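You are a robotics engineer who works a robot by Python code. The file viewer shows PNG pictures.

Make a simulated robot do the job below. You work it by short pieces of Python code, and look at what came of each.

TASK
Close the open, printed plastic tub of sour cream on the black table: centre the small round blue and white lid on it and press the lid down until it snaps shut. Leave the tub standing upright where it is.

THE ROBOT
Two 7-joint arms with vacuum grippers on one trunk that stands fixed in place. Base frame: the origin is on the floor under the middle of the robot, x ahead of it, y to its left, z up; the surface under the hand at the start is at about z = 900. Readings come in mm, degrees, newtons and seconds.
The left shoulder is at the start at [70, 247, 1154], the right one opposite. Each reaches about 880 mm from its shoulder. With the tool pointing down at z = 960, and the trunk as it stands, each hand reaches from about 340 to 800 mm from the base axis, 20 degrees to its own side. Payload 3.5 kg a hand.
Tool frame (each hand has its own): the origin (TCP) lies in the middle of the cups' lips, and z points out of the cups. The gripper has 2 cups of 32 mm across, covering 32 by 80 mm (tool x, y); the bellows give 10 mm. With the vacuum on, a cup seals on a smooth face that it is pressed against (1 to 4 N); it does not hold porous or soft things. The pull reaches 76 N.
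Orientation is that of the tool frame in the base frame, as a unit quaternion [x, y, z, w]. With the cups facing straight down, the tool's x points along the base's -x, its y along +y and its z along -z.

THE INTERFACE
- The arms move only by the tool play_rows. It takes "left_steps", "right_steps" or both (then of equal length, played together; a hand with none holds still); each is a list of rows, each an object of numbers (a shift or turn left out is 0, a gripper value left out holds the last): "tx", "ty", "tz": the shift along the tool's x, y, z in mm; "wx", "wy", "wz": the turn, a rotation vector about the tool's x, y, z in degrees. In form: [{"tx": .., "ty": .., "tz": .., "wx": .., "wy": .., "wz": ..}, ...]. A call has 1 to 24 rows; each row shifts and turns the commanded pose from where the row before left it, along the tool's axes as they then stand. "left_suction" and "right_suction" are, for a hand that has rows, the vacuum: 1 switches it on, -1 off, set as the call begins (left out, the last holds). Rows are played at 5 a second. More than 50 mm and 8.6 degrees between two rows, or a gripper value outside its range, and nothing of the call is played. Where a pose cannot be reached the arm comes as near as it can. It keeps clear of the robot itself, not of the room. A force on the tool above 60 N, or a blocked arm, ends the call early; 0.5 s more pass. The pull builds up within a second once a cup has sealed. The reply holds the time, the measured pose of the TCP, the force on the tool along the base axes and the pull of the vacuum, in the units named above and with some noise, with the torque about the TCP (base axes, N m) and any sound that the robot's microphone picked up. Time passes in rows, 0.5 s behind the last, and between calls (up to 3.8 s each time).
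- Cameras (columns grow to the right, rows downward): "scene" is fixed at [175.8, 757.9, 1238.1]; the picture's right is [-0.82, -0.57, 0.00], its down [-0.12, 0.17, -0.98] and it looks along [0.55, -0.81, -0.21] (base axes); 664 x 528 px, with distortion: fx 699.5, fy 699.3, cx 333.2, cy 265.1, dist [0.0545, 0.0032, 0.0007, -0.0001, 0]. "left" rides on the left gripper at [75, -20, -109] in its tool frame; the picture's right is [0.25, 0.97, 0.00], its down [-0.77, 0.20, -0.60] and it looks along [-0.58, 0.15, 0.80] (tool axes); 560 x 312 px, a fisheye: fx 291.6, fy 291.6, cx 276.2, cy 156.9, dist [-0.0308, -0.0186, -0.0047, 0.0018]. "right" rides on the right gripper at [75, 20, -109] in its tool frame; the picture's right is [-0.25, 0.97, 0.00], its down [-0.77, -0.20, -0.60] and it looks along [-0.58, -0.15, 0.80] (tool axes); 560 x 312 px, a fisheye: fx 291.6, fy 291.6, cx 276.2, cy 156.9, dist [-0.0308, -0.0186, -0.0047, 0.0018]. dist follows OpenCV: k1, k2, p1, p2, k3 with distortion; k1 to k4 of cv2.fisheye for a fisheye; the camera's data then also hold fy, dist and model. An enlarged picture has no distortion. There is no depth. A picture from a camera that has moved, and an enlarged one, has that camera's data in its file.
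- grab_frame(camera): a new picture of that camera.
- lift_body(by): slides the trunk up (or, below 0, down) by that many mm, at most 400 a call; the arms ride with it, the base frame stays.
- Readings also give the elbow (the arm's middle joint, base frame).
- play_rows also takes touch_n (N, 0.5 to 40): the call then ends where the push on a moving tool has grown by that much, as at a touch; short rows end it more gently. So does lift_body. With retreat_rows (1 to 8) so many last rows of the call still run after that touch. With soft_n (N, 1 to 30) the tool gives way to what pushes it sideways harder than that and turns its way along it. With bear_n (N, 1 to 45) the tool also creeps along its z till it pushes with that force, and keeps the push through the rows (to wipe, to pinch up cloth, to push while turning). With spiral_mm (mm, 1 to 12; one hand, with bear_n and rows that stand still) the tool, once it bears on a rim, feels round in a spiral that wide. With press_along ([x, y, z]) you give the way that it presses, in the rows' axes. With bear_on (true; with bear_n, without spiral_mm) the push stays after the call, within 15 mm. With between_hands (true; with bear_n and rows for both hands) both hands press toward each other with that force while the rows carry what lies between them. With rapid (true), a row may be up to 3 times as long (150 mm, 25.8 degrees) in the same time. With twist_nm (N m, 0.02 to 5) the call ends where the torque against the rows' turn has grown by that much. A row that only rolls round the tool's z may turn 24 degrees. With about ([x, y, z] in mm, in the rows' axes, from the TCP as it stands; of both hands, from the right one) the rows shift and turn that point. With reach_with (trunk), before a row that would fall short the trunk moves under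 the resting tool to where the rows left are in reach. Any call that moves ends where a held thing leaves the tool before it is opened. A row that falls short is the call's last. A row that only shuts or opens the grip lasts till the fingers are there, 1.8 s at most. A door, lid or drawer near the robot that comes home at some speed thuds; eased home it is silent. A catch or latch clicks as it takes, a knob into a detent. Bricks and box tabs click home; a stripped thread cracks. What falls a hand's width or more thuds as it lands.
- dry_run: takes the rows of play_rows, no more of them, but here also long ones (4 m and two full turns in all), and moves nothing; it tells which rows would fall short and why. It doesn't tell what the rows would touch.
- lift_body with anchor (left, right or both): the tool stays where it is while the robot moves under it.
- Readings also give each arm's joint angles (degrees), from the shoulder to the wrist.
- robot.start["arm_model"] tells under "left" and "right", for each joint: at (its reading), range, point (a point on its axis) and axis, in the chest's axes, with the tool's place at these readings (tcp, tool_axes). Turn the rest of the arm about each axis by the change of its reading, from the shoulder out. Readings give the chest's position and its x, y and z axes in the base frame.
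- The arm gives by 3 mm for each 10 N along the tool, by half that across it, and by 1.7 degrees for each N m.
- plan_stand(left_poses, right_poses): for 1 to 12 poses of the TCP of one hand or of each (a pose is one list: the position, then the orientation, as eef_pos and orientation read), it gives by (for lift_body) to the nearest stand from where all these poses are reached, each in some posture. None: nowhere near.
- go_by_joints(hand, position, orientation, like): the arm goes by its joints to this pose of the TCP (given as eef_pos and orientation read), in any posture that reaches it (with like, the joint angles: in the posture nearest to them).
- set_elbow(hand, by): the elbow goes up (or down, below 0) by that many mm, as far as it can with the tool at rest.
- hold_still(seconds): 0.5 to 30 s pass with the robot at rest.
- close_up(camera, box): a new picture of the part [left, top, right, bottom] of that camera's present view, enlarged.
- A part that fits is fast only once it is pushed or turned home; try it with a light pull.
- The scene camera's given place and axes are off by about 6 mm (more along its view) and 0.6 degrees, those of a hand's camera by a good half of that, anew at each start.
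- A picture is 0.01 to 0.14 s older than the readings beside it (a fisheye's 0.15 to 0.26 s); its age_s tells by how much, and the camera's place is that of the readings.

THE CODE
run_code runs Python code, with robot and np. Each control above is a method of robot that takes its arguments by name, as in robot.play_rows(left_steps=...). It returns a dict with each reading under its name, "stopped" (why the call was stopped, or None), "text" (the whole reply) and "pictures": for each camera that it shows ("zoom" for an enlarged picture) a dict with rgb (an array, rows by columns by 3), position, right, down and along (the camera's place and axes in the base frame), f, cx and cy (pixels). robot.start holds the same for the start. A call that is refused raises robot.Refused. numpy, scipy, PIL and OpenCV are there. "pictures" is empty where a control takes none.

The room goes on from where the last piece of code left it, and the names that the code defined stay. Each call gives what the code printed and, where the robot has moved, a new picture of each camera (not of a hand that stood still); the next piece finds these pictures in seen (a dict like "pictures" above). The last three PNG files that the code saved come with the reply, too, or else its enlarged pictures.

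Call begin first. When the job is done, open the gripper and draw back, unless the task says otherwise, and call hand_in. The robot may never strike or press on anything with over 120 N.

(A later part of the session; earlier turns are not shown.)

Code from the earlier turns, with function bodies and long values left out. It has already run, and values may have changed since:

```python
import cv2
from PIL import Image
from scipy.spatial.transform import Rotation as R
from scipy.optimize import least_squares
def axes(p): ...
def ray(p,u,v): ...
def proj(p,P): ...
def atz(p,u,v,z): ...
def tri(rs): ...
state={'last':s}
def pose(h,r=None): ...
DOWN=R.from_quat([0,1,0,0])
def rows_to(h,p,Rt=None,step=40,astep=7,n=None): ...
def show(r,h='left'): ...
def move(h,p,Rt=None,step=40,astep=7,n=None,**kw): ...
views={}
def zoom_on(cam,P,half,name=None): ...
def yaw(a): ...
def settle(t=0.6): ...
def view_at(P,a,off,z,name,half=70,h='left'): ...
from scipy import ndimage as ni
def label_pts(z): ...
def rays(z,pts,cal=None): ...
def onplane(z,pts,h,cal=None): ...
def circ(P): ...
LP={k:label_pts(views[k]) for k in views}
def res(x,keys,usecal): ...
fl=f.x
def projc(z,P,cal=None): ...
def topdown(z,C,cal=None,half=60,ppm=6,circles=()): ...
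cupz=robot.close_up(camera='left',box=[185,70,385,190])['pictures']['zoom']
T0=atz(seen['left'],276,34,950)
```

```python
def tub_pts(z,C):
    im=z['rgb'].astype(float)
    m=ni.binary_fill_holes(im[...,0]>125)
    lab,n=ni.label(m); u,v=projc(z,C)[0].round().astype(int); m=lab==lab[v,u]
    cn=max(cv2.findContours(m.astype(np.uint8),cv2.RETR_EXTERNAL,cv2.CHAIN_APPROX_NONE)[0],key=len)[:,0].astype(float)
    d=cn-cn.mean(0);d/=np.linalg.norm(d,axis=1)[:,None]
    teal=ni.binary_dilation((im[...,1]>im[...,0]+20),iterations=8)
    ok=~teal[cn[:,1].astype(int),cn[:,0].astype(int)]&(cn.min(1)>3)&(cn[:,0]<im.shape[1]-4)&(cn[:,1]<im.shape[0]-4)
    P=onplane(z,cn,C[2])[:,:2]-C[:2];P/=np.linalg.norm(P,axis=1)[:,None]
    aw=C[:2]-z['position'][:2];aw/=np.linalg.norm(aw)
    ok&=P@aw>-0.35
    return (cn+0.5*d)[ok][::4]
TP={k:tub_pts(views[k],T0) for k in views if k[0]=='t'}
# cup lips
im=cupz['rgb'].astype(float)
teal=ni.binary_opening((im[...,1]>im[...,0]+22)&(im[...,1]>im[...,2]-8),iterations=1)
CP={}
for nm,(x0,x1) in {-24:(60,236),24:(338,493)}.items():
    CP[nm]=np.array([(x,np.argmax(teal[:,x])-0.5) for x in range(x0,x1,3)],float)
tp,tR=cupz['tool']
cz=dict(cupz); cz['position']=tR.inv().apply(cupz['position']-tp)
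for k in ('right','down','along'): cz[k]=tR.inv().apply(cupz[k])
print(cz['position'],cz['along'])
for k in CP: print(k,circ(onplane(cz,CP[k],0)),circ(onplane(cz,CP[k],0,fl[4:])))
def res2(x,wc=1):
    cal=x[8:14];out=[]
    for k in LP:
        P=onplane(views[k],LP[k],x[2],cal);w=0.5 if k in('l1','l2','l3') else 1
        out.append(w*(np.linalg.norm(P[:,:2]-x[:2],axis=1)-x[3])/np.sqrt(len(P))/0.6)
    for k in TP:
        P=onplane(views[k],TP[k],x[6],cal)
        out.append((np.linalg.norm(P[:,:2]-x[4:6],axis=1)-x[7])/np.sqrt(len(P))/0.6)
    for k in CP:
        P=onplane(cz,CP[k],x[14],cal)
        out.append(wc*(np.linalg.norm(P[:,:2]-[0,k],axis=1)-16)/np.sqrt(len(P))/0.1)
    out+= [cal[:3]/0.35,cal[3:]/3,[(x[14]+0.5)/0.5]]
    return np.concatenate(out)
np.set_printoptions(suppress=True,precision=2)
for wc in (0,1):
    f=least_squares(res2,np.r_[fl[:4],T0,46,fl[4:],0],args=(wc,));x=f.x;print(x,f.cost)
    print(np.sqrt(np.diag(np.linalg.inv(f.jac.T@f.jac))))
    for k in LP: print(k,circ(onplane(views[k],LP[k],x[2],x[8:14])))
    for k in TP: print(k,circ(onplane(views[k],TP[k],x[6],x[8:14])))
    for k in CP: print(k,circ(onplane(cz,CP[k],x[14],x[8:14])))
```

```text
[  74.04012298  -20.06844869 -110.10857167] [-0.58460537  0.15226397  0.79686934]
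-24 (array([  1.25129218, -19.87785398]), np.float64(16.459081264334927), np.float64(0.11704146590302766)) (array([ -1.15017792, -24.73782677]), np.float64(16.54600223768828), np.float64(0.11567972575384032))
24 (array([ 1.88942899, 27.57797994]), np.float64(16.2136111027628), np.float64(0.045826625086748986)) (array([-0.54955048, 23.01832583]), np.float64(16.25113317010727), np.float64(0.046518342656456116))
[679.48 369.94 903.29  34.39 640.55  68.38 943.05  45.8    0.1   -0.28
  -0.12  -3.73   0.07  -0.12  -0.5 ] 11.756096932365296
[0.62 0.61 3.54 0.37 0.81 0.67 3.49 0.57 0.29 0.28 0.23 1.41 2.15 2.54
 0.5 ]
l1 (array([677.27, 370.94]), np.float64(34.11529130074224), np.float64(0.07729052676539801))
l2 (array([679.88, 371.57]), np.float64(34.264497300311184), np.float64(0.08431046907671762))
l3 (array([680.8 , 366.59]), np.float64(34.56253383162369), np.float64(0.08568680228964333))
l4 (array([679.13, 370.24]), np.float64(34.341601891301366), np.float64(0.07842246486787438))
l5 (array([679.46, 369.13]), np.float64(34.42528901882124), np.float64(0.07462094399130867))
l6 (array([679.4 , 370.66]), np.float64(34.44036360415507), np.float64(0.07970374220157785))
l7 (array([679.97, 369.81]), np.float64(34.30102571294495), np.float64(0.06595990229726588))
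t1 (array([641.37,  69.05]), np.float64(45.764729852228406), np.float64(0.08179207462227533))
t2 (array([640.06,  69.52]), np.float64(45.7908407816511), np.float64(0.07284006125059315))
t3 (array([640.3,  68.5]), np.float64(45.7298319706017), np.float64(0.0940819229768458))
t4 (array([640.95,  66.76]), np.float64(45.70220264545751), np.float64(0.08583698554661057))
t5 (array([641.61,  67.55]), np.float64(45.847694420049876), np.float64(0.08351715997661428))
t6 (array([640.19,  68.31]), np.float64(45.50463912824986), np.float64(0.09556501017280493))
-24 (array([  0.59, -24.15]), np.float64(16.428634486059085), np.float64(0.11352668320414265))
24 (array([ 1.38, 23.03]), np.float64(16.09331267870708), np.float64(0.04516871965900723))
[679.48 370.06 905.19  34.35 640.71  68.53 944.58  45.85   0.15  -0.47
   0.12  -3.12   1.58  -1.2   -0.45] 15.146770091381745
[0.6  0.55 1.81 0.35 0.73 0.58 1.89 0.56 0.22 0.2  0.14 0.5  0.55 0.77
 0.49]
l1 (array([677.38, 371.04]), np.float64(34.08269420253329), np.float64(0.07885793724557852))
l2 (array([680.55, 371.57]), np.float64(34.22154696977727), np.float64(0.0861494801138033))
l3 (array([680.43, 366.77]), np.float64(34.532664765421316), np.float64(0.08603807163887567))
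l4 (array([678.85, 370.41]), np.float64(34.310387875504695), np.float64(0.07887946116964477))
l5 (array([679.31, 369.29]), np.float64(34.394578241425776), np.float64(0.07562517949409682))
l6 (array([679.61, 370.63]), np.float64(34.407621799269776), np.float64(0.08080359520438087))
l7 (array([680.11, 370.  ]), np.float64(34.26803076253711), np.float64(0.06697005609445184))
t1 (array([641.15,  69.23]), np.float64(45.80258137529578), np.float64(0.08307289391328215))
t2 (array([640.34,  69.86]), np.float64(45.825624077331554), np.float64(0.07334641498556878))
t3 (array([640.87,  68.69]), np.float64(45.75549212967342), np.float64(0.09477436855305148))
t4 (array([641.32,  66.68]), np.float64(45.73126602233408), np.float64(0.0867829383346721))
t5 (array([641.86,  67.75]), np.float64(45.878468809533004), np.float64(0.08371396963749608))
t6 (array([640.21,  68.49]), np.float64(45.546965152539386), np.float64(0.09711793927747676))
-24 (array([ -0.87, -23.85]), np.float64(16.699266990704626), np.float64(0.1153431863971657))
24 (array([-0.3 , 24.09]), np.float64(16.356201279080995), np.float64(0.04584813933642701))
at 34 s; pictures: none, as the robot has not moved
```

```python
fit1=x.copy()
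allv=dict(views);allv['cup']=cupz
for k,z in allv.items():
    if 'tool' in z:
        tp,tR=z['tool']; A=axes(z)
        print(k,tp,np.degrees((tR*DOWN.inv()).as_rotvec()),tR.inv().apply(z['position']-tp),(tR.inv().apply(z['along'])*100),tR.inv().apply(z['right'])*100)
print(state['last']['text'])
```

```text
l4 [ 649.7  466.  1038.7] [0. 0. 0.] [  74.6  -20.9 -107.8] [-58.43  15.43  79.68] [25.46 96.7  -0.05]
l5 [ 648.4  374.9 1050.8] [ 0.    0.   59.59] [  75.5   -20.32 -108.5 ] [-58.64  15.21  79.56] [25.19 96.77  0.07]
l6 [ 686.5  395.7 1048.9] [ -0.12   0.48 -59.59] [  74.86  -20.96 -109.74] [-58.61  15.33  79.56] [25.38 96.73  0.07]
l7 [ 668.1  384.1 1042.4] [-0.11 -0.11 -0.11] [  74.75  -20.06 -106.71] [-58.45  15.27  79.69] [25.26 96.76 -0.  ]
t1 [ 640.   175.3 1085.3] [-0.11 -0.11 -0.11] [  73.74  -19.07 -109.91] [-58.36  15.38  79.74] [25.34 96.74 -0.1 ]
t2 [ 656.5   76.6 1084.9] [0.34 0.11 0.34] [  76.03  -18.89 -108.66] [-58.34  15.24  79.78] [25.38 96.73  0.08]
t3 [ 619.9   23.4 1084.7] [-0.23 -0.23  0.  ] [  75.16  -20.44 -109.72] [-58.28  15.33  79.8 ] [25.29 96.75 -0.11]
t4 [ 634.4   78.8 1085.9] [ -0.12   0.24 -45.03] [  73.57  -20.06 -109.02] [-58.53  15.3   79.62] [25.34 96.74  0.04]
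t5 [ 628.8   83.3 1085.2] [ 0.23  0.   -0.23] [  73.32  -20.95 -110.28] [-58.62  15.25  79.57] [25.24 96.77  0.06]
t6 [ 631.2  141.8 1030.6] [0.11 0.   0.34] [  74.73  -20.54 -107.54] [-58.4   15.15  79.75] [25.09 96.8  -0.01]
cup [ 668.   386.  1039.9] [-0.11 -0.11 -0.11] [  74.04  -20.07 -110.11] [-58.46  15.23  79.69] [25.34 96.73  0.11]
time_s: 34.2
left_eef_pos: [631.2, 141.8, 1030.6]
left_orientation: [-0.003, 1.0, 0.001, 0.0]
left_wrist_force: [0.2, -0.2, 0.2]
left_mean force: [-0.21, -0.22, 0.2]
left_moment: [-0.02, -0.01, 0.0]
left_pull: 0.0
left_joint angles: [133.3, -3.2, 17.4, 77.7, 18.5, -55.1, -0.7]
left_elbow: [350.0, 220.4, 1378.8]
right_eef_pos: [560.1, -222.4, 1136.2]
right_orientation: [0.0, 1.0, 0.0, 0.0]
right_wrist_force: [0.4, 1.0, -0.8]
right_mean force: [0.1, -0.12, -0.01]
right_moment: [-0.01, 0.01, -0.01]
right_pull: 0.0
right_joint angles: [144.6, 16.0, 36.9, 87.7, 60.6, -52.9, -29.5]
right_elbow: [294.8, -328.7, 1422.4]
trunk travel left (down, up): [-650.0, 190.0]
chest position: [1.0, -0.6, 1155.0]
chest axes: [[1.0, 0.0, -0.0001], [0.0, 1.0, 0.0002], [0.0001, -0.0002, 1.0]]
at 34 s; pictures: none, as the robot has not moved
```

```python
trk={'p':pose('left')[0],'R':pose('left')[1],'ep':[],'er':[]}
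def est():
    ep=np.mean(trk['ep'],0) if trk['ep'] else np.zeros(3); er=np.mean(trk['er'],0) if trk['er'] else np.zeros(3)
    return trk['p']+ep, R.from_rotvec(er)*trk['R']
def log(r):
    p,Q=pose('left',r); trk['ep'].append(p-trk['p']); trk['er'].append((Q*trk['R'].inv()).as_rotvec())
def mv(p,Rt=None,step=40,astep=7,n=None,dolog=True,**kw):
    p0,R0=est(); Rt=Rt if Rt is not None else R0
    dp=np.array(p,float)-p0; rv=(R0.inv()*Rt).as_rotvec()
    n=n or max(1,int(np.ceil(max(np.linalg.norm(dp)/step,np.degrees(np.linalg.norm(rv))/astep))))
    rows=[];Rc=R0
    for i in range(n):
        t=Rc.inv().apply(dp/n);w=np.degrees(rv/n)
        rows.append({k:float(v) for k,v in zip(('tx','ty','tz','wx','wy','wz'),np.r_[t,w])}); Rc=Rc*R.from_rotvec(rv/n)
    r=robot.play_rows(left_steps=rows,**kw); state['last']=r
    trk['p']=trk['p']+dp; trk['R']=trk['R']*R.from_rotvec(rv)
    if dolog and not r['stopped']: log(r)
    show(r); return r
def tview(P,half,name):
    settle(0.5); z=zoom_on('left',P,half,name); z['tool']=pose('left'); z['trk']=(trk['p'].copy(),trk['R']); return z
log(state['last'])
Lc=fit1[:3].copy(); Tc=fit1[4:7].copy(); cal=fit1[8:14].copy()
mv([636,80,1060],DOWN); tview(Tc,80,'t7')
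mv([620,130,1050],DOWN); tview(Tc,80,'t8')
mv([660,260,1060],DOWN)
mv([675,380,1030],DOWN); tview(Lc,80,'l8')
mv([680,370,990],DOWN); tview(Lc,90,'l9')
mv([679.5,370,940],DOWN); tview(Lc,110,'l10')
print(np.array(trk['ep']),np.degrees(trk['er']),est()[0])
```

```text
t 35.2 stopped None pos [633.9, 81.1, 1058.9] q [0.001, 1.0, -0.002, 0.002] F [-0.5, -1.1, -0.5] M [-0.02, 0.0, 0.0] pull 0.0
t 36.6 stopped None pos [617.4, 130.4, 1050.0] q [0.002, 1.0, -0.001, 0.0] F [0.0, 1.0, 0.4] M [0.02, 0.02, -0.02] pull 0.0
t 38.4 stopped None pos [659.2, 256.9, 1058.6] q [0.002, 1.0, 0.0, 0.0] F [-0.3, -0.3, 0.5] M [0.01, 0.02, 0.01] pull 0.1
t 39.8 stopped None pos [676.1, 378.9, 1029.9] q [0.002, 1.0, 0.0, 0.0] F [0.3, -0.2, -0.8] M [0.0, 0.01, 0.01] pull 0.1
t 41.2 stopped None pos [681.3, 370.8, 990.7] q [0.002, 1.0, 0.0, -0.001] F [0.7, -0.6, -0.7] M [-0.01, -0.01, -0.01] pull 0.1
t 42.5 stopped None pos [679.4, 368.5, 937.5] q [0.002, 1.0, 0.0, 0.0] F [-0.2, -0.8, -0.3] M [-0.01, -0.01, -0.02] pull 0.0
[[ 0.    0.    0.  ]
 [-2.1   1.1  -1.1 ]
 [-3.65  0.95 -0.55]
 [-2.72 -2.42 -1.95]
 [-1.02 -1.19 -1.  ]
 [-0.6   0.49 -0.22]
 [-1.78 -1.68 -3.3 ]] [[ 0.    0.    0.  ]
 [-0.23 -0.23 -0.11]
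 [-0.23 -0.11 -0.29]
 [-0.15 -0.11 -0.36]
 [-0.15 -0.11 -0.42]
 [-0.15  0.   -0.47]
 [-0.15 -0.09 -0.5 ]] [679.49 369.79 939.64]
at 43 s; pictures: scene, left, 085_zoom.png, 089_zoom.png, 093_zoom.png
```

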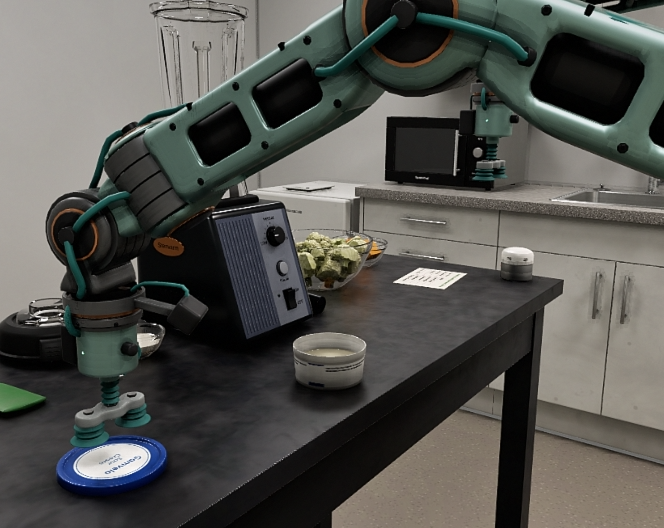

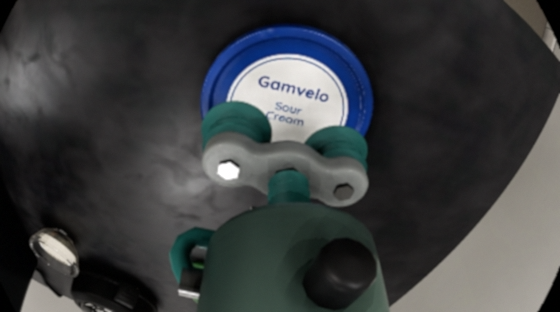

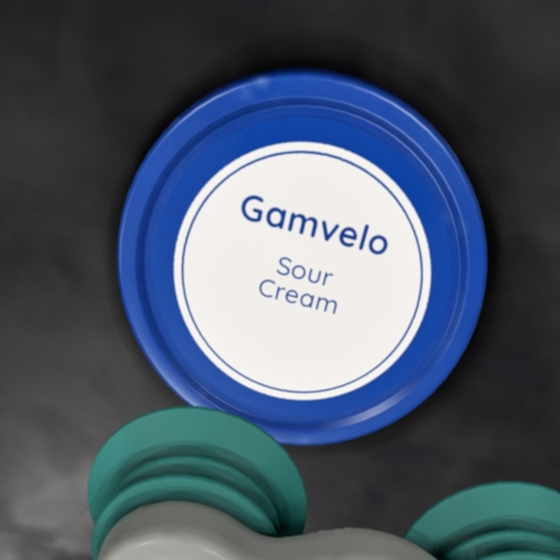

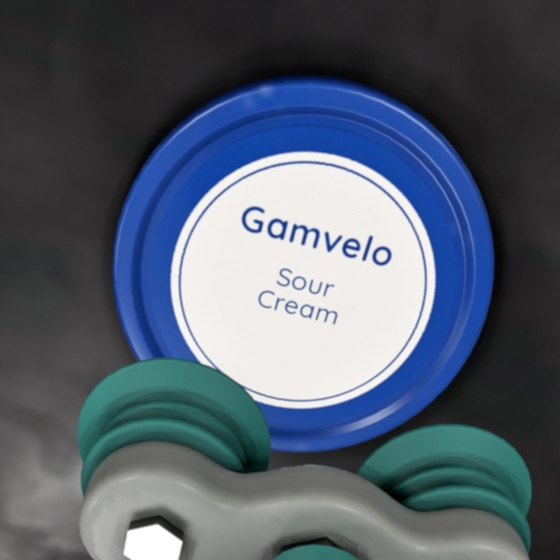

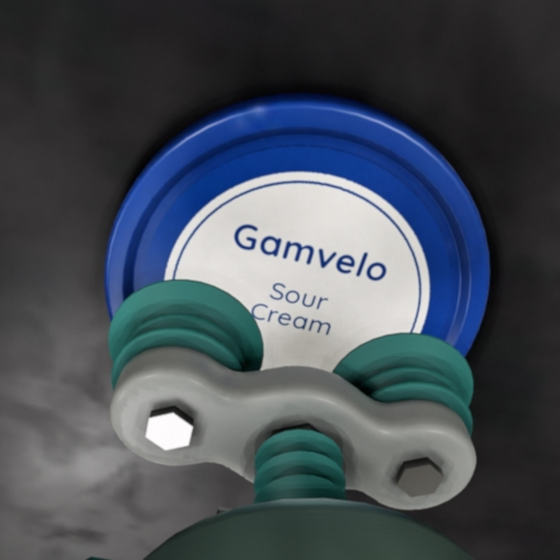

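```python
def mount():
    ps=[];As=[]
    for k,z in views.items():
        if 'tool' in z:
            tp,tR=z['tool'];ps.append(tR.inv().apply(z['position']-tp));As.append(tR.inv().apply(axes(z)))
    U,_,Vt=np.linalg.svd(np.mean(As,0));return np.mean(ps,0),U@Vt
mp,mA=mount();print(mp,mA)
def intool(z):
    c=dict(z);c['position']=mp;c['right'],c['down'],c['along']=mA;return c
def inbase(z):
    ep=np.mean(trk['ep'],0);er=np.mean(trk['er'],0)
    p=z['trk'][0]+ep;Q=R.from_rotvec(er)*z['trk'][1]
    c=dict(z);c['position']=p+Q.apply(mp);c['right'],c['down'],c['along']=Q.apply(mA);return c
def fit_r(c,pts,rad,z0,cal):
    f=least_squares(lambda x:np.linalg.norm(onplane(c,pts,x[2],cal)[:,:2]-x[:2],axis=1)-rad,np.r_[circ(onplane(c,pts,z0,cal))[0],z0],loss='soft_l1',f_scale=0.2)
    return f.x,np.std(f.fun)
def label_pts2(z):
    im=z['rgb'].astype(float)
    blue=ni.binary_opening((im[...,2]>im[...,0]+45)&(im[...,2]>im[...,1]+30),iterations=3)
    w=ni.binary_fill_holes(ni.binary_closing((im[...,0]>0.55*np.percentile(im[...,0],97))&(im[...,2]<im[...,0]+70),iterations=3))
    lab,n=ni.label(w)
    best=max(range(1,n+1),key=lambda i:(ni.binary_dilation(lab==i,iterations=6)&blue).sum() if (lab==i).sum()>2000 else -1)
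    cn=max(cv2.findContours((lab==best).astype(np.uint8),cv2.RETR_EXTERNAL,cv2.CHAIN_APPROX_NONE)[0],key=len)[:,0]
    teal=ni.binary_dilation((im[...,1]>im[...,0]+20)&(im[...,1]>im[...,2]-8),iterations=6)
    ok=ni.binary_dilation(blue,iterations=3)[cn[:,1],cn[:,0]]&~teal[cn[:,1],cn[:,0]]
    cn=cn[ok].astype(float);d=cn-cn.mean(0);d/=np.linalg.norm(d,axis=1)[:,None]
    return (cn+0.5*d)[::3]
for k in ('l8','l9','l10'):
    pts=label_pts2(views[k]);LP[k]=pts
    print(k,len(pts),fit_r(intool(views[k]),pts,34.35,50,cal),fit_r(inbase(views[k]),pts,34.35,905,cal),circ(onplane(inbase(views[k]),pts,905,cal)))
for k in ('t7','t8'):
    TP[k]=tub_pts(views[k],Tc); print(k,fit_r(inbase(views[k]),TP[k],45.8,945,cal),circ(onplane(inbase(views[k]),TP[k],944.6,cal)))
cz=intool(cupz)
for k in CP: print(k,circ(onplane(cz,CP[k],-0.5,cal)),fit_r(cz,CP[k],16,0,cal))
```

```text
[  74.58  -20.33 -108.95] [[ 0.25  0.97  0.  ]
 [-0.77  0.2  -0.6 ]
 [-0.58  0.15  0.8 ]]
l8 243 (array([ -3.73,  -9.38, 124.07]), np.float64(0.07188618630398065)) (array([679.1 , 370.32, 905.66]), np.float64(0.07225147689261002)) (array([679.31, 370.35]), np.float64(34.446337584516336), np.float64(0.07245414977825192))
l9 224 (array([ 0.44,  0.12, 83.88]), np.float64(0.08011901261054048)) (array([679.74, 370.04, 905.87]), np.float64(0.08064607473397754)) (array([680.06, 370.14]), np.float64(34.50160774922983), np.float64(0.08098255070552782))
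l10 126 (array([-0.47,  1.16, 32.5 ]), np.float64(0.06250176627034044)) (array([679.96, 370.95, 907.14]), np.float64(0.06250176589742504)) (array([681.06, 371.31]), np.float64(34.860817119426066), np.float64(0.06343058340294169))
t7 (array([641.45,  68.35, 942.79]), np.float64(0.07439252215695431)) (array([640.8 ,  68.26]), np.float64(45.43592160896636), np.float64(0.07379187990790342))
t8 (array([628.78,  72.34, 943.78]), np.float64(6.911207858952035)) (array([640.7 ,  66.47]), np.float64(38.30833828389891), np.float64(6.697593347476766))
-24 (array([  0.48, -24.02]), np.float64(16.513825097420433), np.float64(0.11470063052409597)) (array([  2.81, -24.  ,  -4.08]), np.float64(0.11108987105596695))
24 (array([ 0.97, 23.42]), np.float64(16.192802116866837), np.float64(0.04540903749479405)) (array([ 1.87, 22.84, -1.9 ]), np.float64(0.044836048845361784))
at 43 s; pictures: none, as the robot has not moved
```

```python
mv([680.0,370.8,914],DOWN,step=13); z=tview(Lc,115,'l11')
pts=label_pts2(z);print(fit_r(intool(z),pts,34.35,8,cal),est()[0])
robot.close_up(camera='scene',box=[40,400,190,520])
```

```text
t 43.8 stopped None pos [681.0, 370.9, 913.1] q [0.002, 1.0, 0.0, 0.0] F [0.3, 0.1, 0.2] M [-0.01, 0.01, -0.03] pull 0.0
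(array([  5.97,  -6.29, -10.69]), np.float64(2.531026220980352)) [680.12 370.81 913.89]
at 44 s; pictures: scene, left, 098_zoom.png, 099_zoom.png
```

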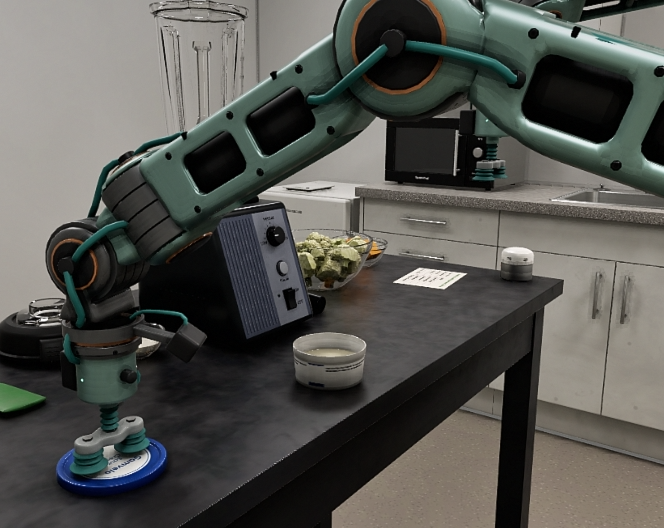

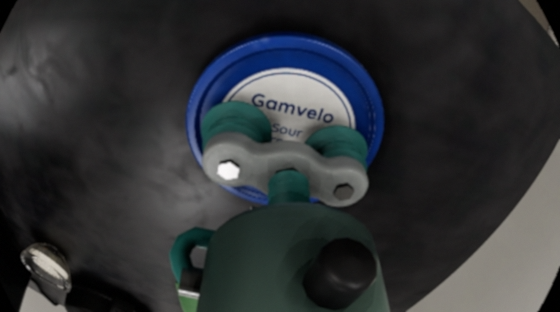

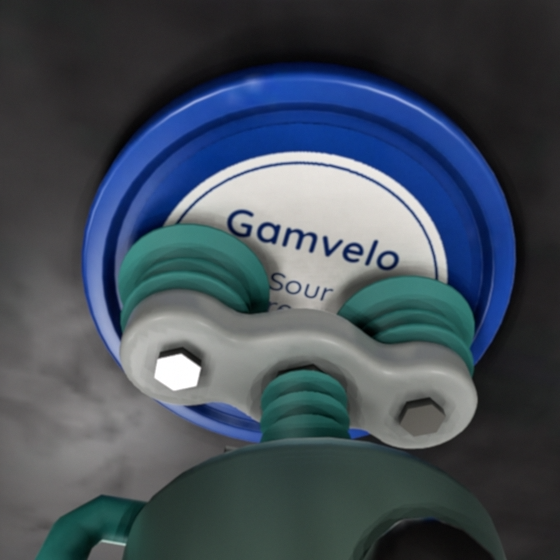

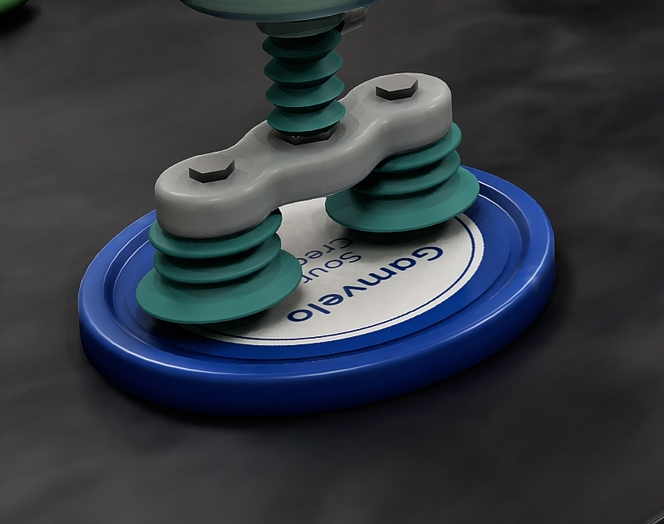

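```python
def label_tool(z,C,angs=np.arange(-62,63,2),rad=34.35,span=4):
    c=intool(z);im=z['rgb'].astype(float);out=[]
    rr=np.arange(rad-span+2,rad+span,0.05)
    for a_ in np.radians(angs):
        P=np.c_[C[0]+rr*np.cos(a_),C[1]+rr*np.sin(a_),np.full(len(rr),C[2])]
        uv=projc(c,P,cal)
        col=np.array([ni.map_coordinates(im[...,i],[uv[:,1],uv[:,0]],order=1) for i in range(3)]).T
        if ((col[:,1]>col[:,0]+20)&(col[:,1]>col[:,2]-8)).any(): continue
        r_=col[:,0];th=(r_.max()+r_[-1])/2
        if r_.max()-r_[-1]<40: continue
        i=np.where(r_>th)[0].max();out.append(uv[i])
    return np.array(out)
pts=label_tool(views['l11'],[0,0,7]);print(len(pts),fit_r(intool(views['l11']),pts,34.35,8,cal))
for h in (6,7,8): print(circ(onplane(intool(views['l11']),pts,h,cal)))
pts=label_tool(views['l10'],[0,1,33],np.arange(-100,101,2));print(len(pts),fit_r(intool(views['l10']),pts,34.35,33,cal))
Image.fromarray(topdown(intool(views['l11']),[0,0,7],cal,circles=(34.35,40))).save('td.png')
```

```text
63 (array([ 0.07, -0.55,  7.92]), np.float64(0.021720815849796724))
(array([ 1.25, -0.91]), np.float64(33.79478995263265), np.float64(0.02137010018014448))
(array([ 0.63, -0.72]), np.float64(34.083955574623275), np.float64(0.02155295375962411))
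(array([ 0.02, -0.53]), np.float64(34.37312119661389), np.float64(0.021735807339103286))
91 (array([-0.53,  1.2 , 32.7 ]), np.float64(0.020190733943466238))
at 44 s; pictures: td.png
```

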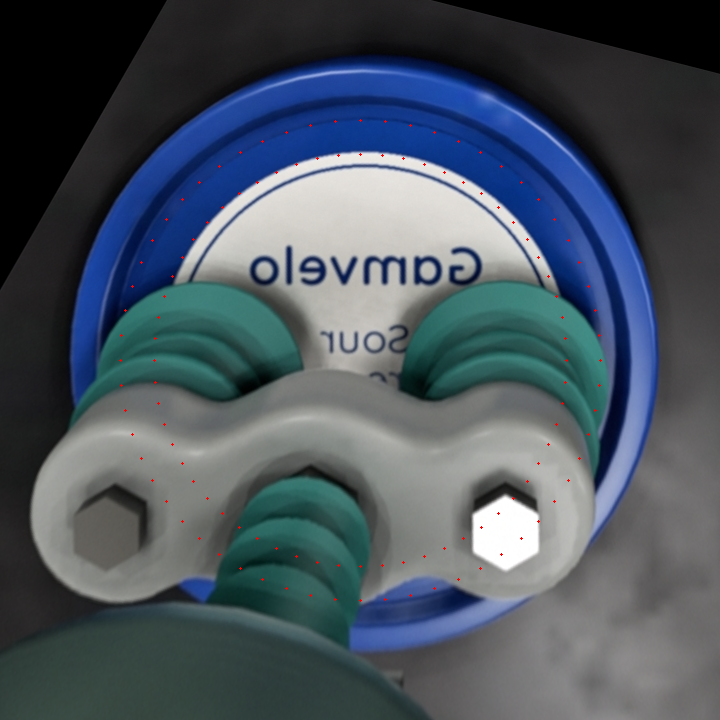

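```python
r=robot.play_rows(left_steps=[{'tz':2}]*3+[{'tz':1}]*7,touch_n=3); state['last']=r; show(r); print(r['text'][:400])
r=robot.play_rows(left_steps=[{}]*5,left_suction=1); state['last']=r; show(r)
z=tview(Lc,115,'l12')
robot.close_up(camera='scene',box=[40,400,190,520])
```

```text
t 46.8 stopped stopped in row 10 (left hand): the force on the tool changed by as much as was asked; the commanded pose now lies on the row's line, as far along as the tool got pos [680.4, 370.9, 905.9] q [0.002, 1.0, 0.0, 0.0] F [0.5, 0.0, 2.9] M [0.01, 0.04, 0.04] pull 0.1
time_s: 46.8
left_eef_pos: [680.4, 370.9, 905.9]
left_orientation: [0.002, 1.0, 0.0, 0.0]
left_wrist_force: [0.5, 0.0, 2.9]
left_moment: [0.01, 0.04, 0.04]
left_pull: 0.1
left_joint angles: [114.5, 12.1, 0.3, 61.1, 8.6, -52.6, -18.0]
left_elbow: [402.2, 319.6, 1271.0]
right_eef_pos: [559.6, -220.9, 1137.1]
right_orientation: [0.0, 1.0, 0.0, 0.0]
right_wrist_force: [-0.5, -0.4, 0.1]
right_moment: [
t 48.2 stopped None pos [680.2, 370.6, 905.5] q [0.002, 1.0, 0.0, 0.0] F [-0.1, 0.1, 1.2] M [-0.03, 0.0, 0.04] pull 75.6
at 49 s; pictures: scene, left, 105_zoom.png, 106_zoom.png
```

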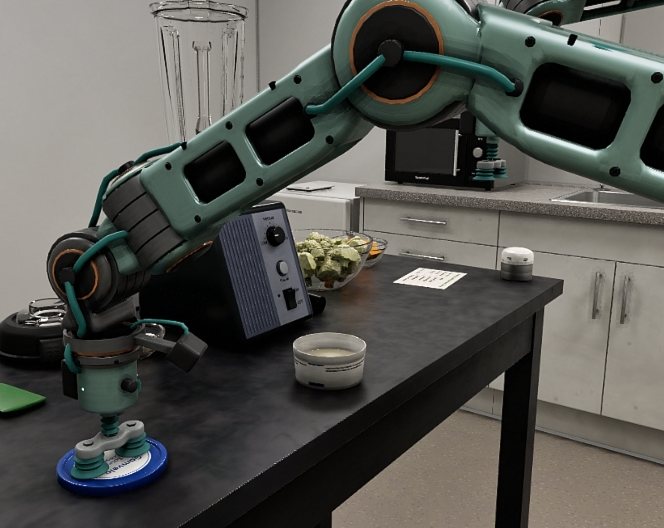

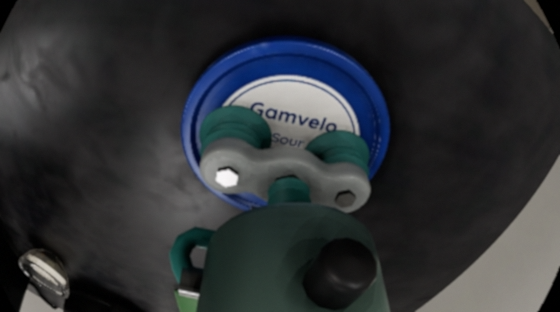

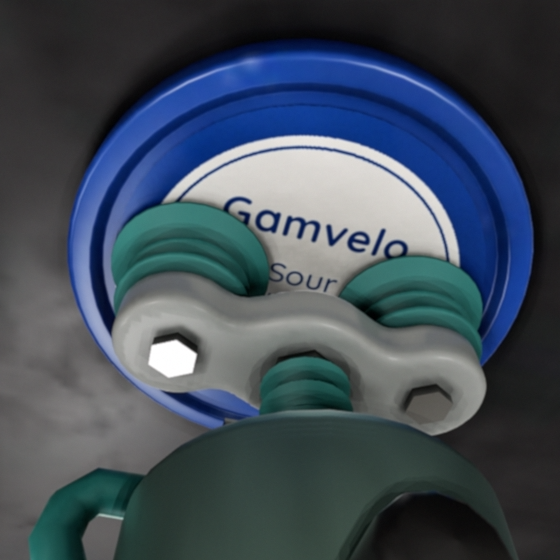

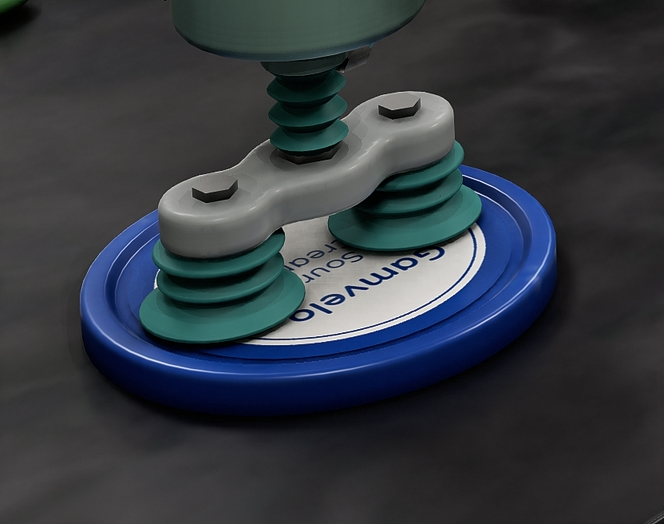

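```python
ep_old=np.mean(trk['ep'],0); trk_old={k:(list(v) if isinstance(v,list) else v) for k,v in trk.items()}
trk['p']=trk['p']+ep_old+[0,0,-9.5]; trk['ep']=[np.zeros(3)]*2
p=est()[0]
mv([p[0],p[1],925],DOWN,step=7)
mv([p[0],p[1],1010],DOWN,step=25)
z=tview(est()[0],115,'h1')
pts=label_tool(z,[0,0,0]);print(len(pts),fit_r(intool(z),pts,34.35,0,cal))
pts=label_tool(views['l12'],[0,0,-3]);print(len(pts),fit_r(intool(views['l12']),pts,34.35,0,cal))
zoom_on('scene',est()[0],80)
print(np.array(trk['ep']))
```

```text
t 49.8 stopped None pos [681.1, 371.5, 925.5] q [-0.002, 1.0, 0.0, 0.001] F [0.8, 0.5, 0.1] M [-0.03, -0.01, 0.03] pull 75.6
t 51.0 stopped None pos [678.1, 371.9, 1010.2] q [-0.002, 1.0, 0.0, 0.001] F [-0.6, 0.4, 0.7] M [0.03, -0.01, 0.02] pull 76.0
63 (array([ 0.19, -0.52, -0.36]), np.float64(0.023871272866557266))
61 (array([ 0.21, -0.53, -0.99]), np.float64(0.021096173562308782))
[[ 0.    0.    0.  ]
 [ 0.    0.    0.  ]
 [ 0.98  0.69  0.5 ]
 [-1.7   1.32  0.37]]
at 51 s; pictures: scene, left, 112_zoom.png, 114_zoom.png
```

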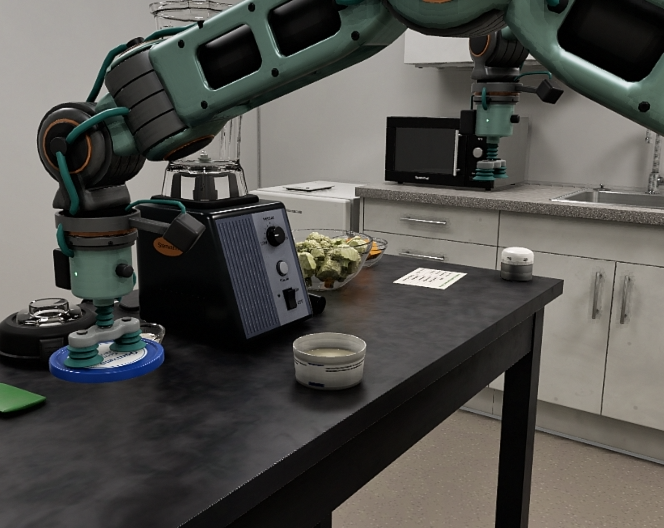

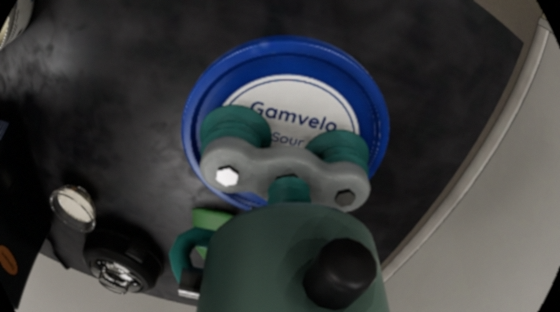

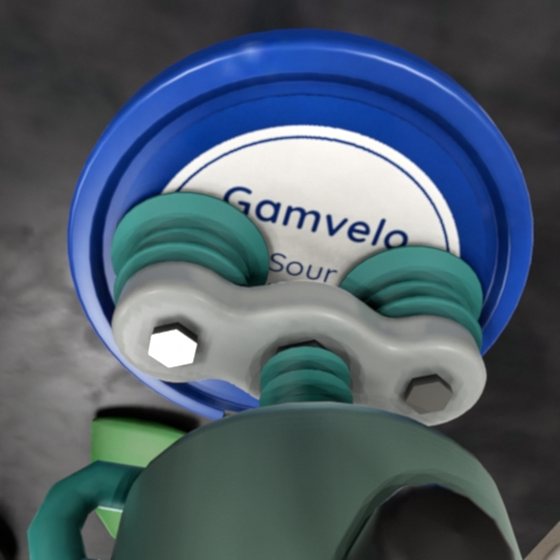

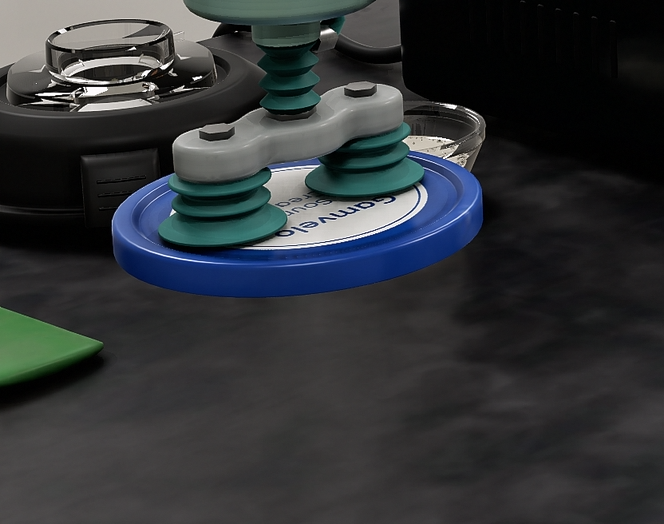

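```python
mv([641,69,1010],DOWN,step=30); tview(Tc,110,'u1')
mv([641,69,982],DOWN,step=14); tview(Tc+[0,0,20],125,'u2')
zs=robot.close_up(camera='scene',box=[270,295,390,400])['pictures']['zoom']
print(np.array(trk['ep']),est()[0])
```

```text
t 54.2 stopped None pos [643.8, 65.9, 1011.3] q [-0.002, 1.0, 0.0, 0.001] F [-0.4, 0.6, 0.0] M [-0.03, -0.02, -0.02] pull 75.5
t 55.8 stopped None pos [642.5, 67.3, 980.6] q [-0.002, 1.0, 0.0, 0.001] F [0.0, 0.6, 0.2] M [0.0, -0.02, 0.0] pull 75.7
[[ 0.    0.    0.  ]
 [ 0.    0.    0.  ]
 [ 0.98  0.69  0.5 ]
 [-1.7   1.32  0.37]
 [ 2.62 -2.6   1.52]
 [ 1.88 -1.82 -0.92]] [641.25  68.72 981.77]
at 56 s; pictures: scene, left, 119_zoom.png, 123_zoom.png, 124_zoom.png
```

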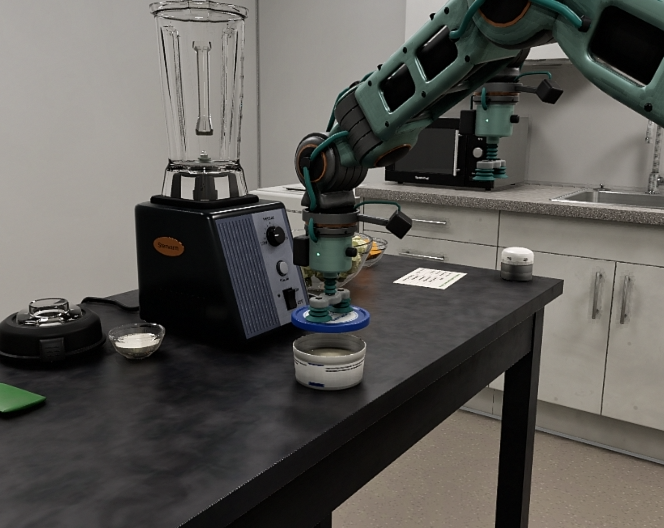

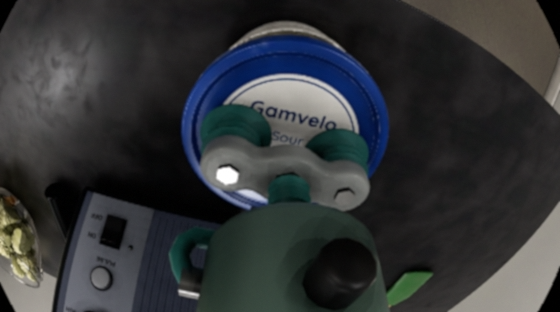

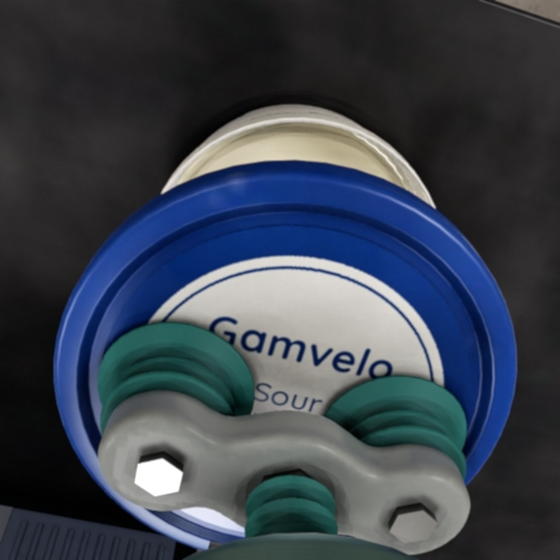

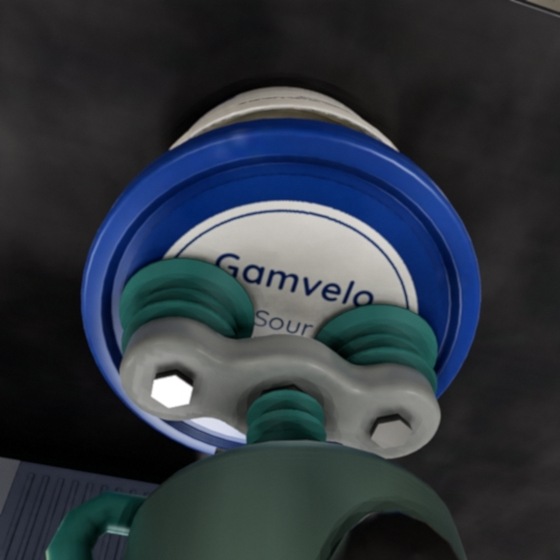

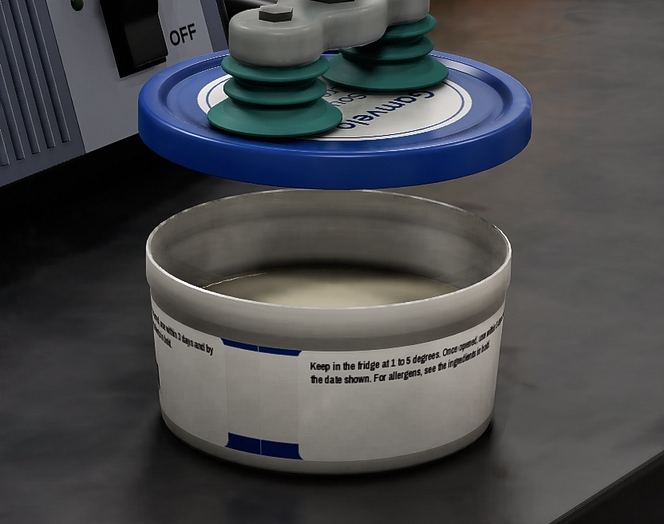

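```python
def rim_tool(z,C,angs,rad=45.4,span=3.5):
    c=intool(z);im=z['rgb'].astype(float);out=[]
    rr=np.arange(rad-span,rad+span,0.05)
    for a_ in np.radians(angs):
        P=np.c_[C[0]+rr*np.cos(a_),C[1]+rr*np.sin(a_),np.full(len(rr),C[2])]
        uv=projc(c,P,cal); r_=ni.map_coordinates(im[...,2],[uv[:,1],uv[:,0]],order=1)
        out.append(uv[np.argmax(r_)])
    return np.array(out)
Image.fromarray(np.hstack([topdown(intool(views['u1']),[0,0,66],cal,circles=(45.7,)),topdown(intool(views['u2']),[0,0,37.5],cal,circles=(45.7,))])).save('td.png')
Rr=R.from_euler('z',45,degrees=True)*R.from_euler('y',-55,degrees=True)*DOWN
print(Rr.apply([0,0,1]))
pr=np.array([480,-60,1030.])
cam=pr+Rr.apply([75,20,-109]);print(cam)
d=Rr.inv().apply(np.array([641,68,945])-cam);print(d, np.array([[-.25,.97,0],[-.77,-.2,-.6],[-.58,-.15,.8]])@d)
print(robot.dry_run(right_steps=rows_to('right',pr,Rr))['text'])
```

```text
[ 0.58  0.58 -0.57]
[ 372.3  -139.41 1031.08]
[-122.58  -43.33  325.15] [-11.39 -92.03 337.72]
every row is in reach
at 56 s; pictures: scene, td.png
```

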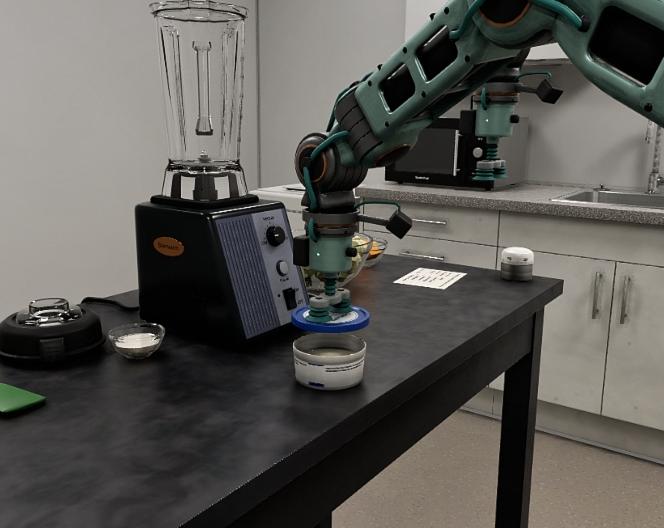

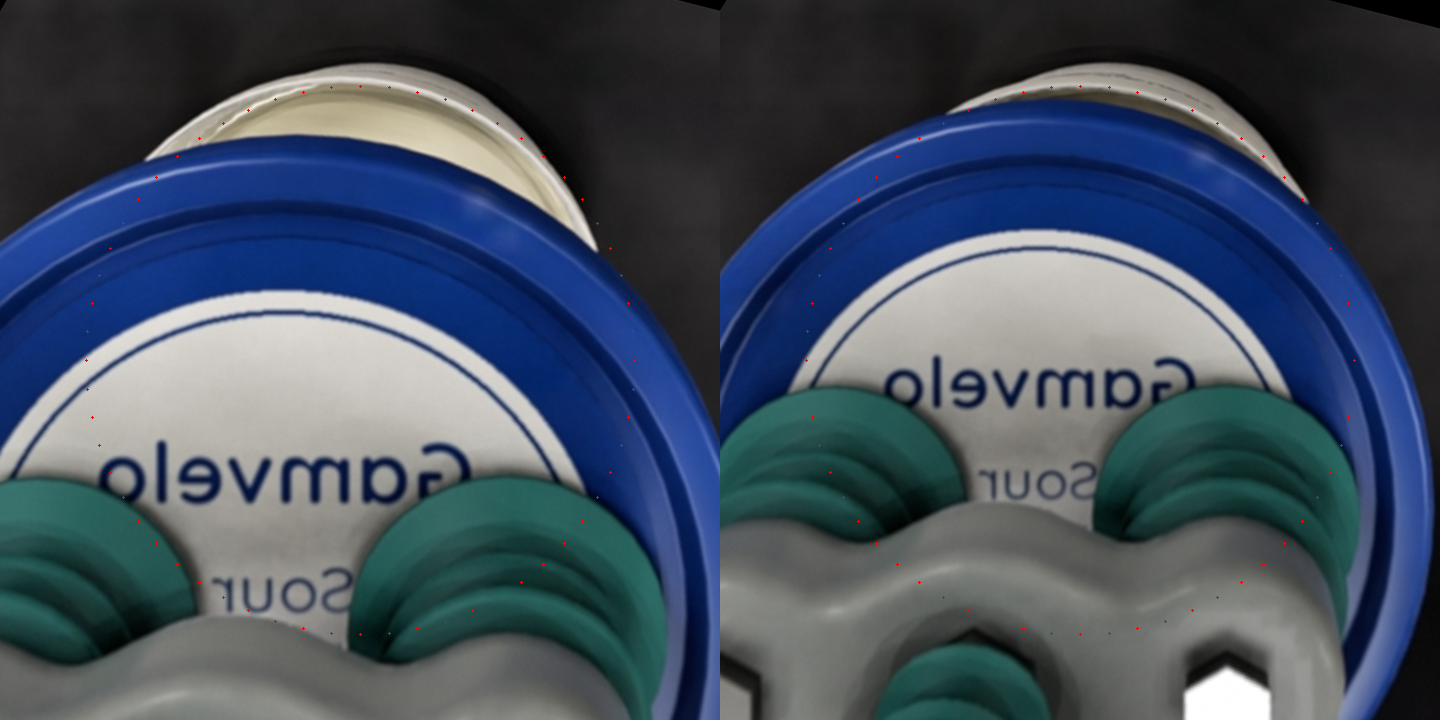

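```python
r=move('right',[475,-65,1025],Rr,step=25,astep=6); log(r)
settle()
zr=zoom_on('right',[641,68,950],45)
zs=robot.close_up(camera='scene',box=[270,295,390,400])['pictures']['zoom']
print(np.array(trk['ep']))
```

```text
t 59.1 stopped None pos [475.8, -65.1, 1024.6] q [-0.34, 0.819, 0.178, 0.426] F [0.5, -1.0, 0.5] M [0.01, 0.03, 0.0] pull 0.0
[[ 0.    0.    0.  ]
 [ 0.    0.    0.  ]
 [ 0.98  0.69  0.5 ]
 [-1.7   1.32  0.37]
 [ 2.62 -2.6   1.52]
 [ 1.88 -1.82 -0.92]
 [ 2.18 -2.32 -0.72]]
at 60 s; pictures: scene, right, 131_zoom.png, 132_zoom.png
```

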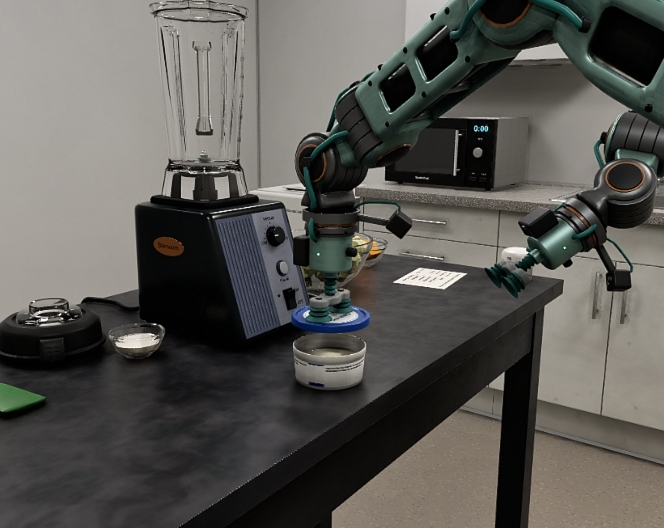

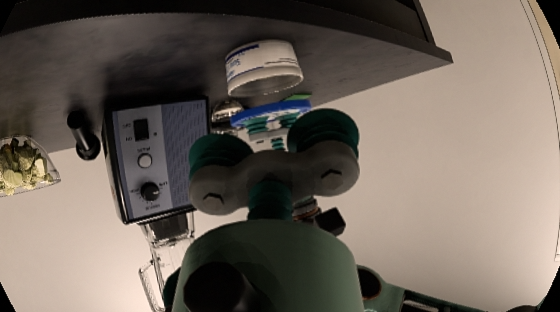

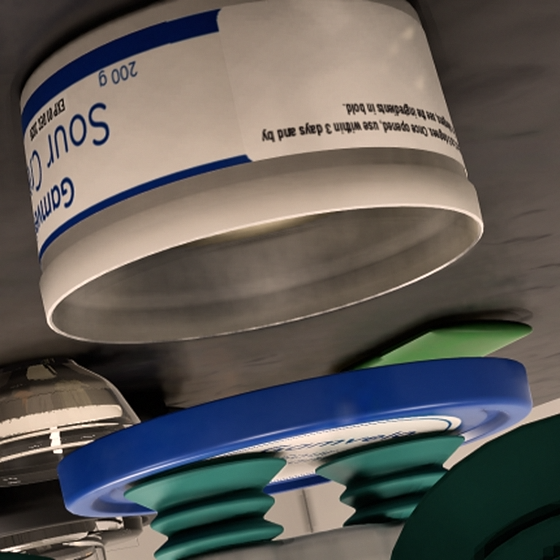

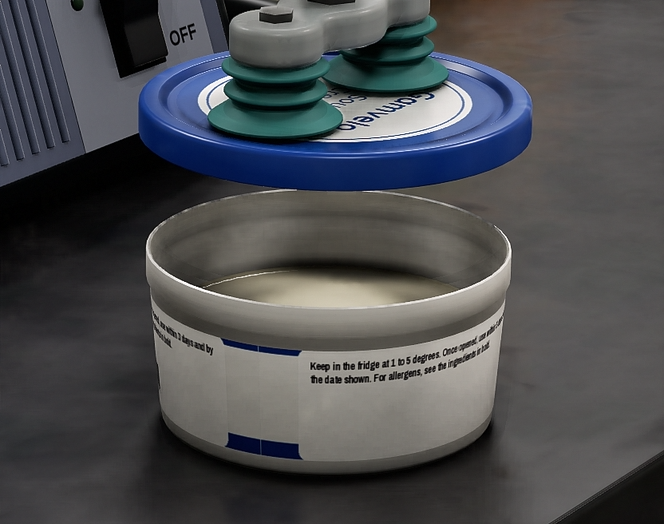

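```python
def upright(z,C,half=(62,45),ppm=7):
    o=np.array(z['position'],float);f_=np.array(C,float)-o;f_[2]=0;f_/=np.linalg.norm(f_);rt=np.cross(f_,[0,0,1])
    W,H=int(2*half[0]*ppm),int(2*half[1]*ppm)
    U,V=np.meshgrid((np.arange(W)-W/2)/ppm,(H/2-np.arange(H))/ppm)
    P=np.array(C,float)+U.reshape(-1,1)*rt+V.reshape(-1,1)*np.array([0,0,1.])
    uv=projc(z,P).astype(np.float32)
    return cv2.remap(z['rgb'],uv[:,0].reshape(H,W),uv[:,1].reshape(H,W),cv2.INTER_CUBIC),rt
def side(C=(641,68,935),name='side.png'):
    zr=zoom_on('right',C,56);zs=robot.close_up(camera='scene',box=[272,305,388,400])['pictures']['zoom']
    C2=atz(zs,*proj(zs,C)[0],C[2])
    a_,ra=upright(zs,np.array(C)+[7,5,0]);b_,rb=upright(zr,C)
    Image.fromarray(np.vstack([a_,b_])).save(name);return (a_,ra),(b_,rb)
p=est()[0]
mv(p+[0,1.5,-21],DOWN,step=7); settle()
A,B=side();print(A[1],B[1])
```

```text
t 60.8 stopped None pos [640.5, 69.7, 961.0] q [-0.002, 1.0, 0.0, 0.001] F [0.4, -0.3, 0.4] M [-0.02, 0.03, 0.02] pull 75.8
[-0.82 -0.57  0.  ] [ 0.61 -0.79  0.  ]
at 61 s; pictures: scene, left, side.png
```

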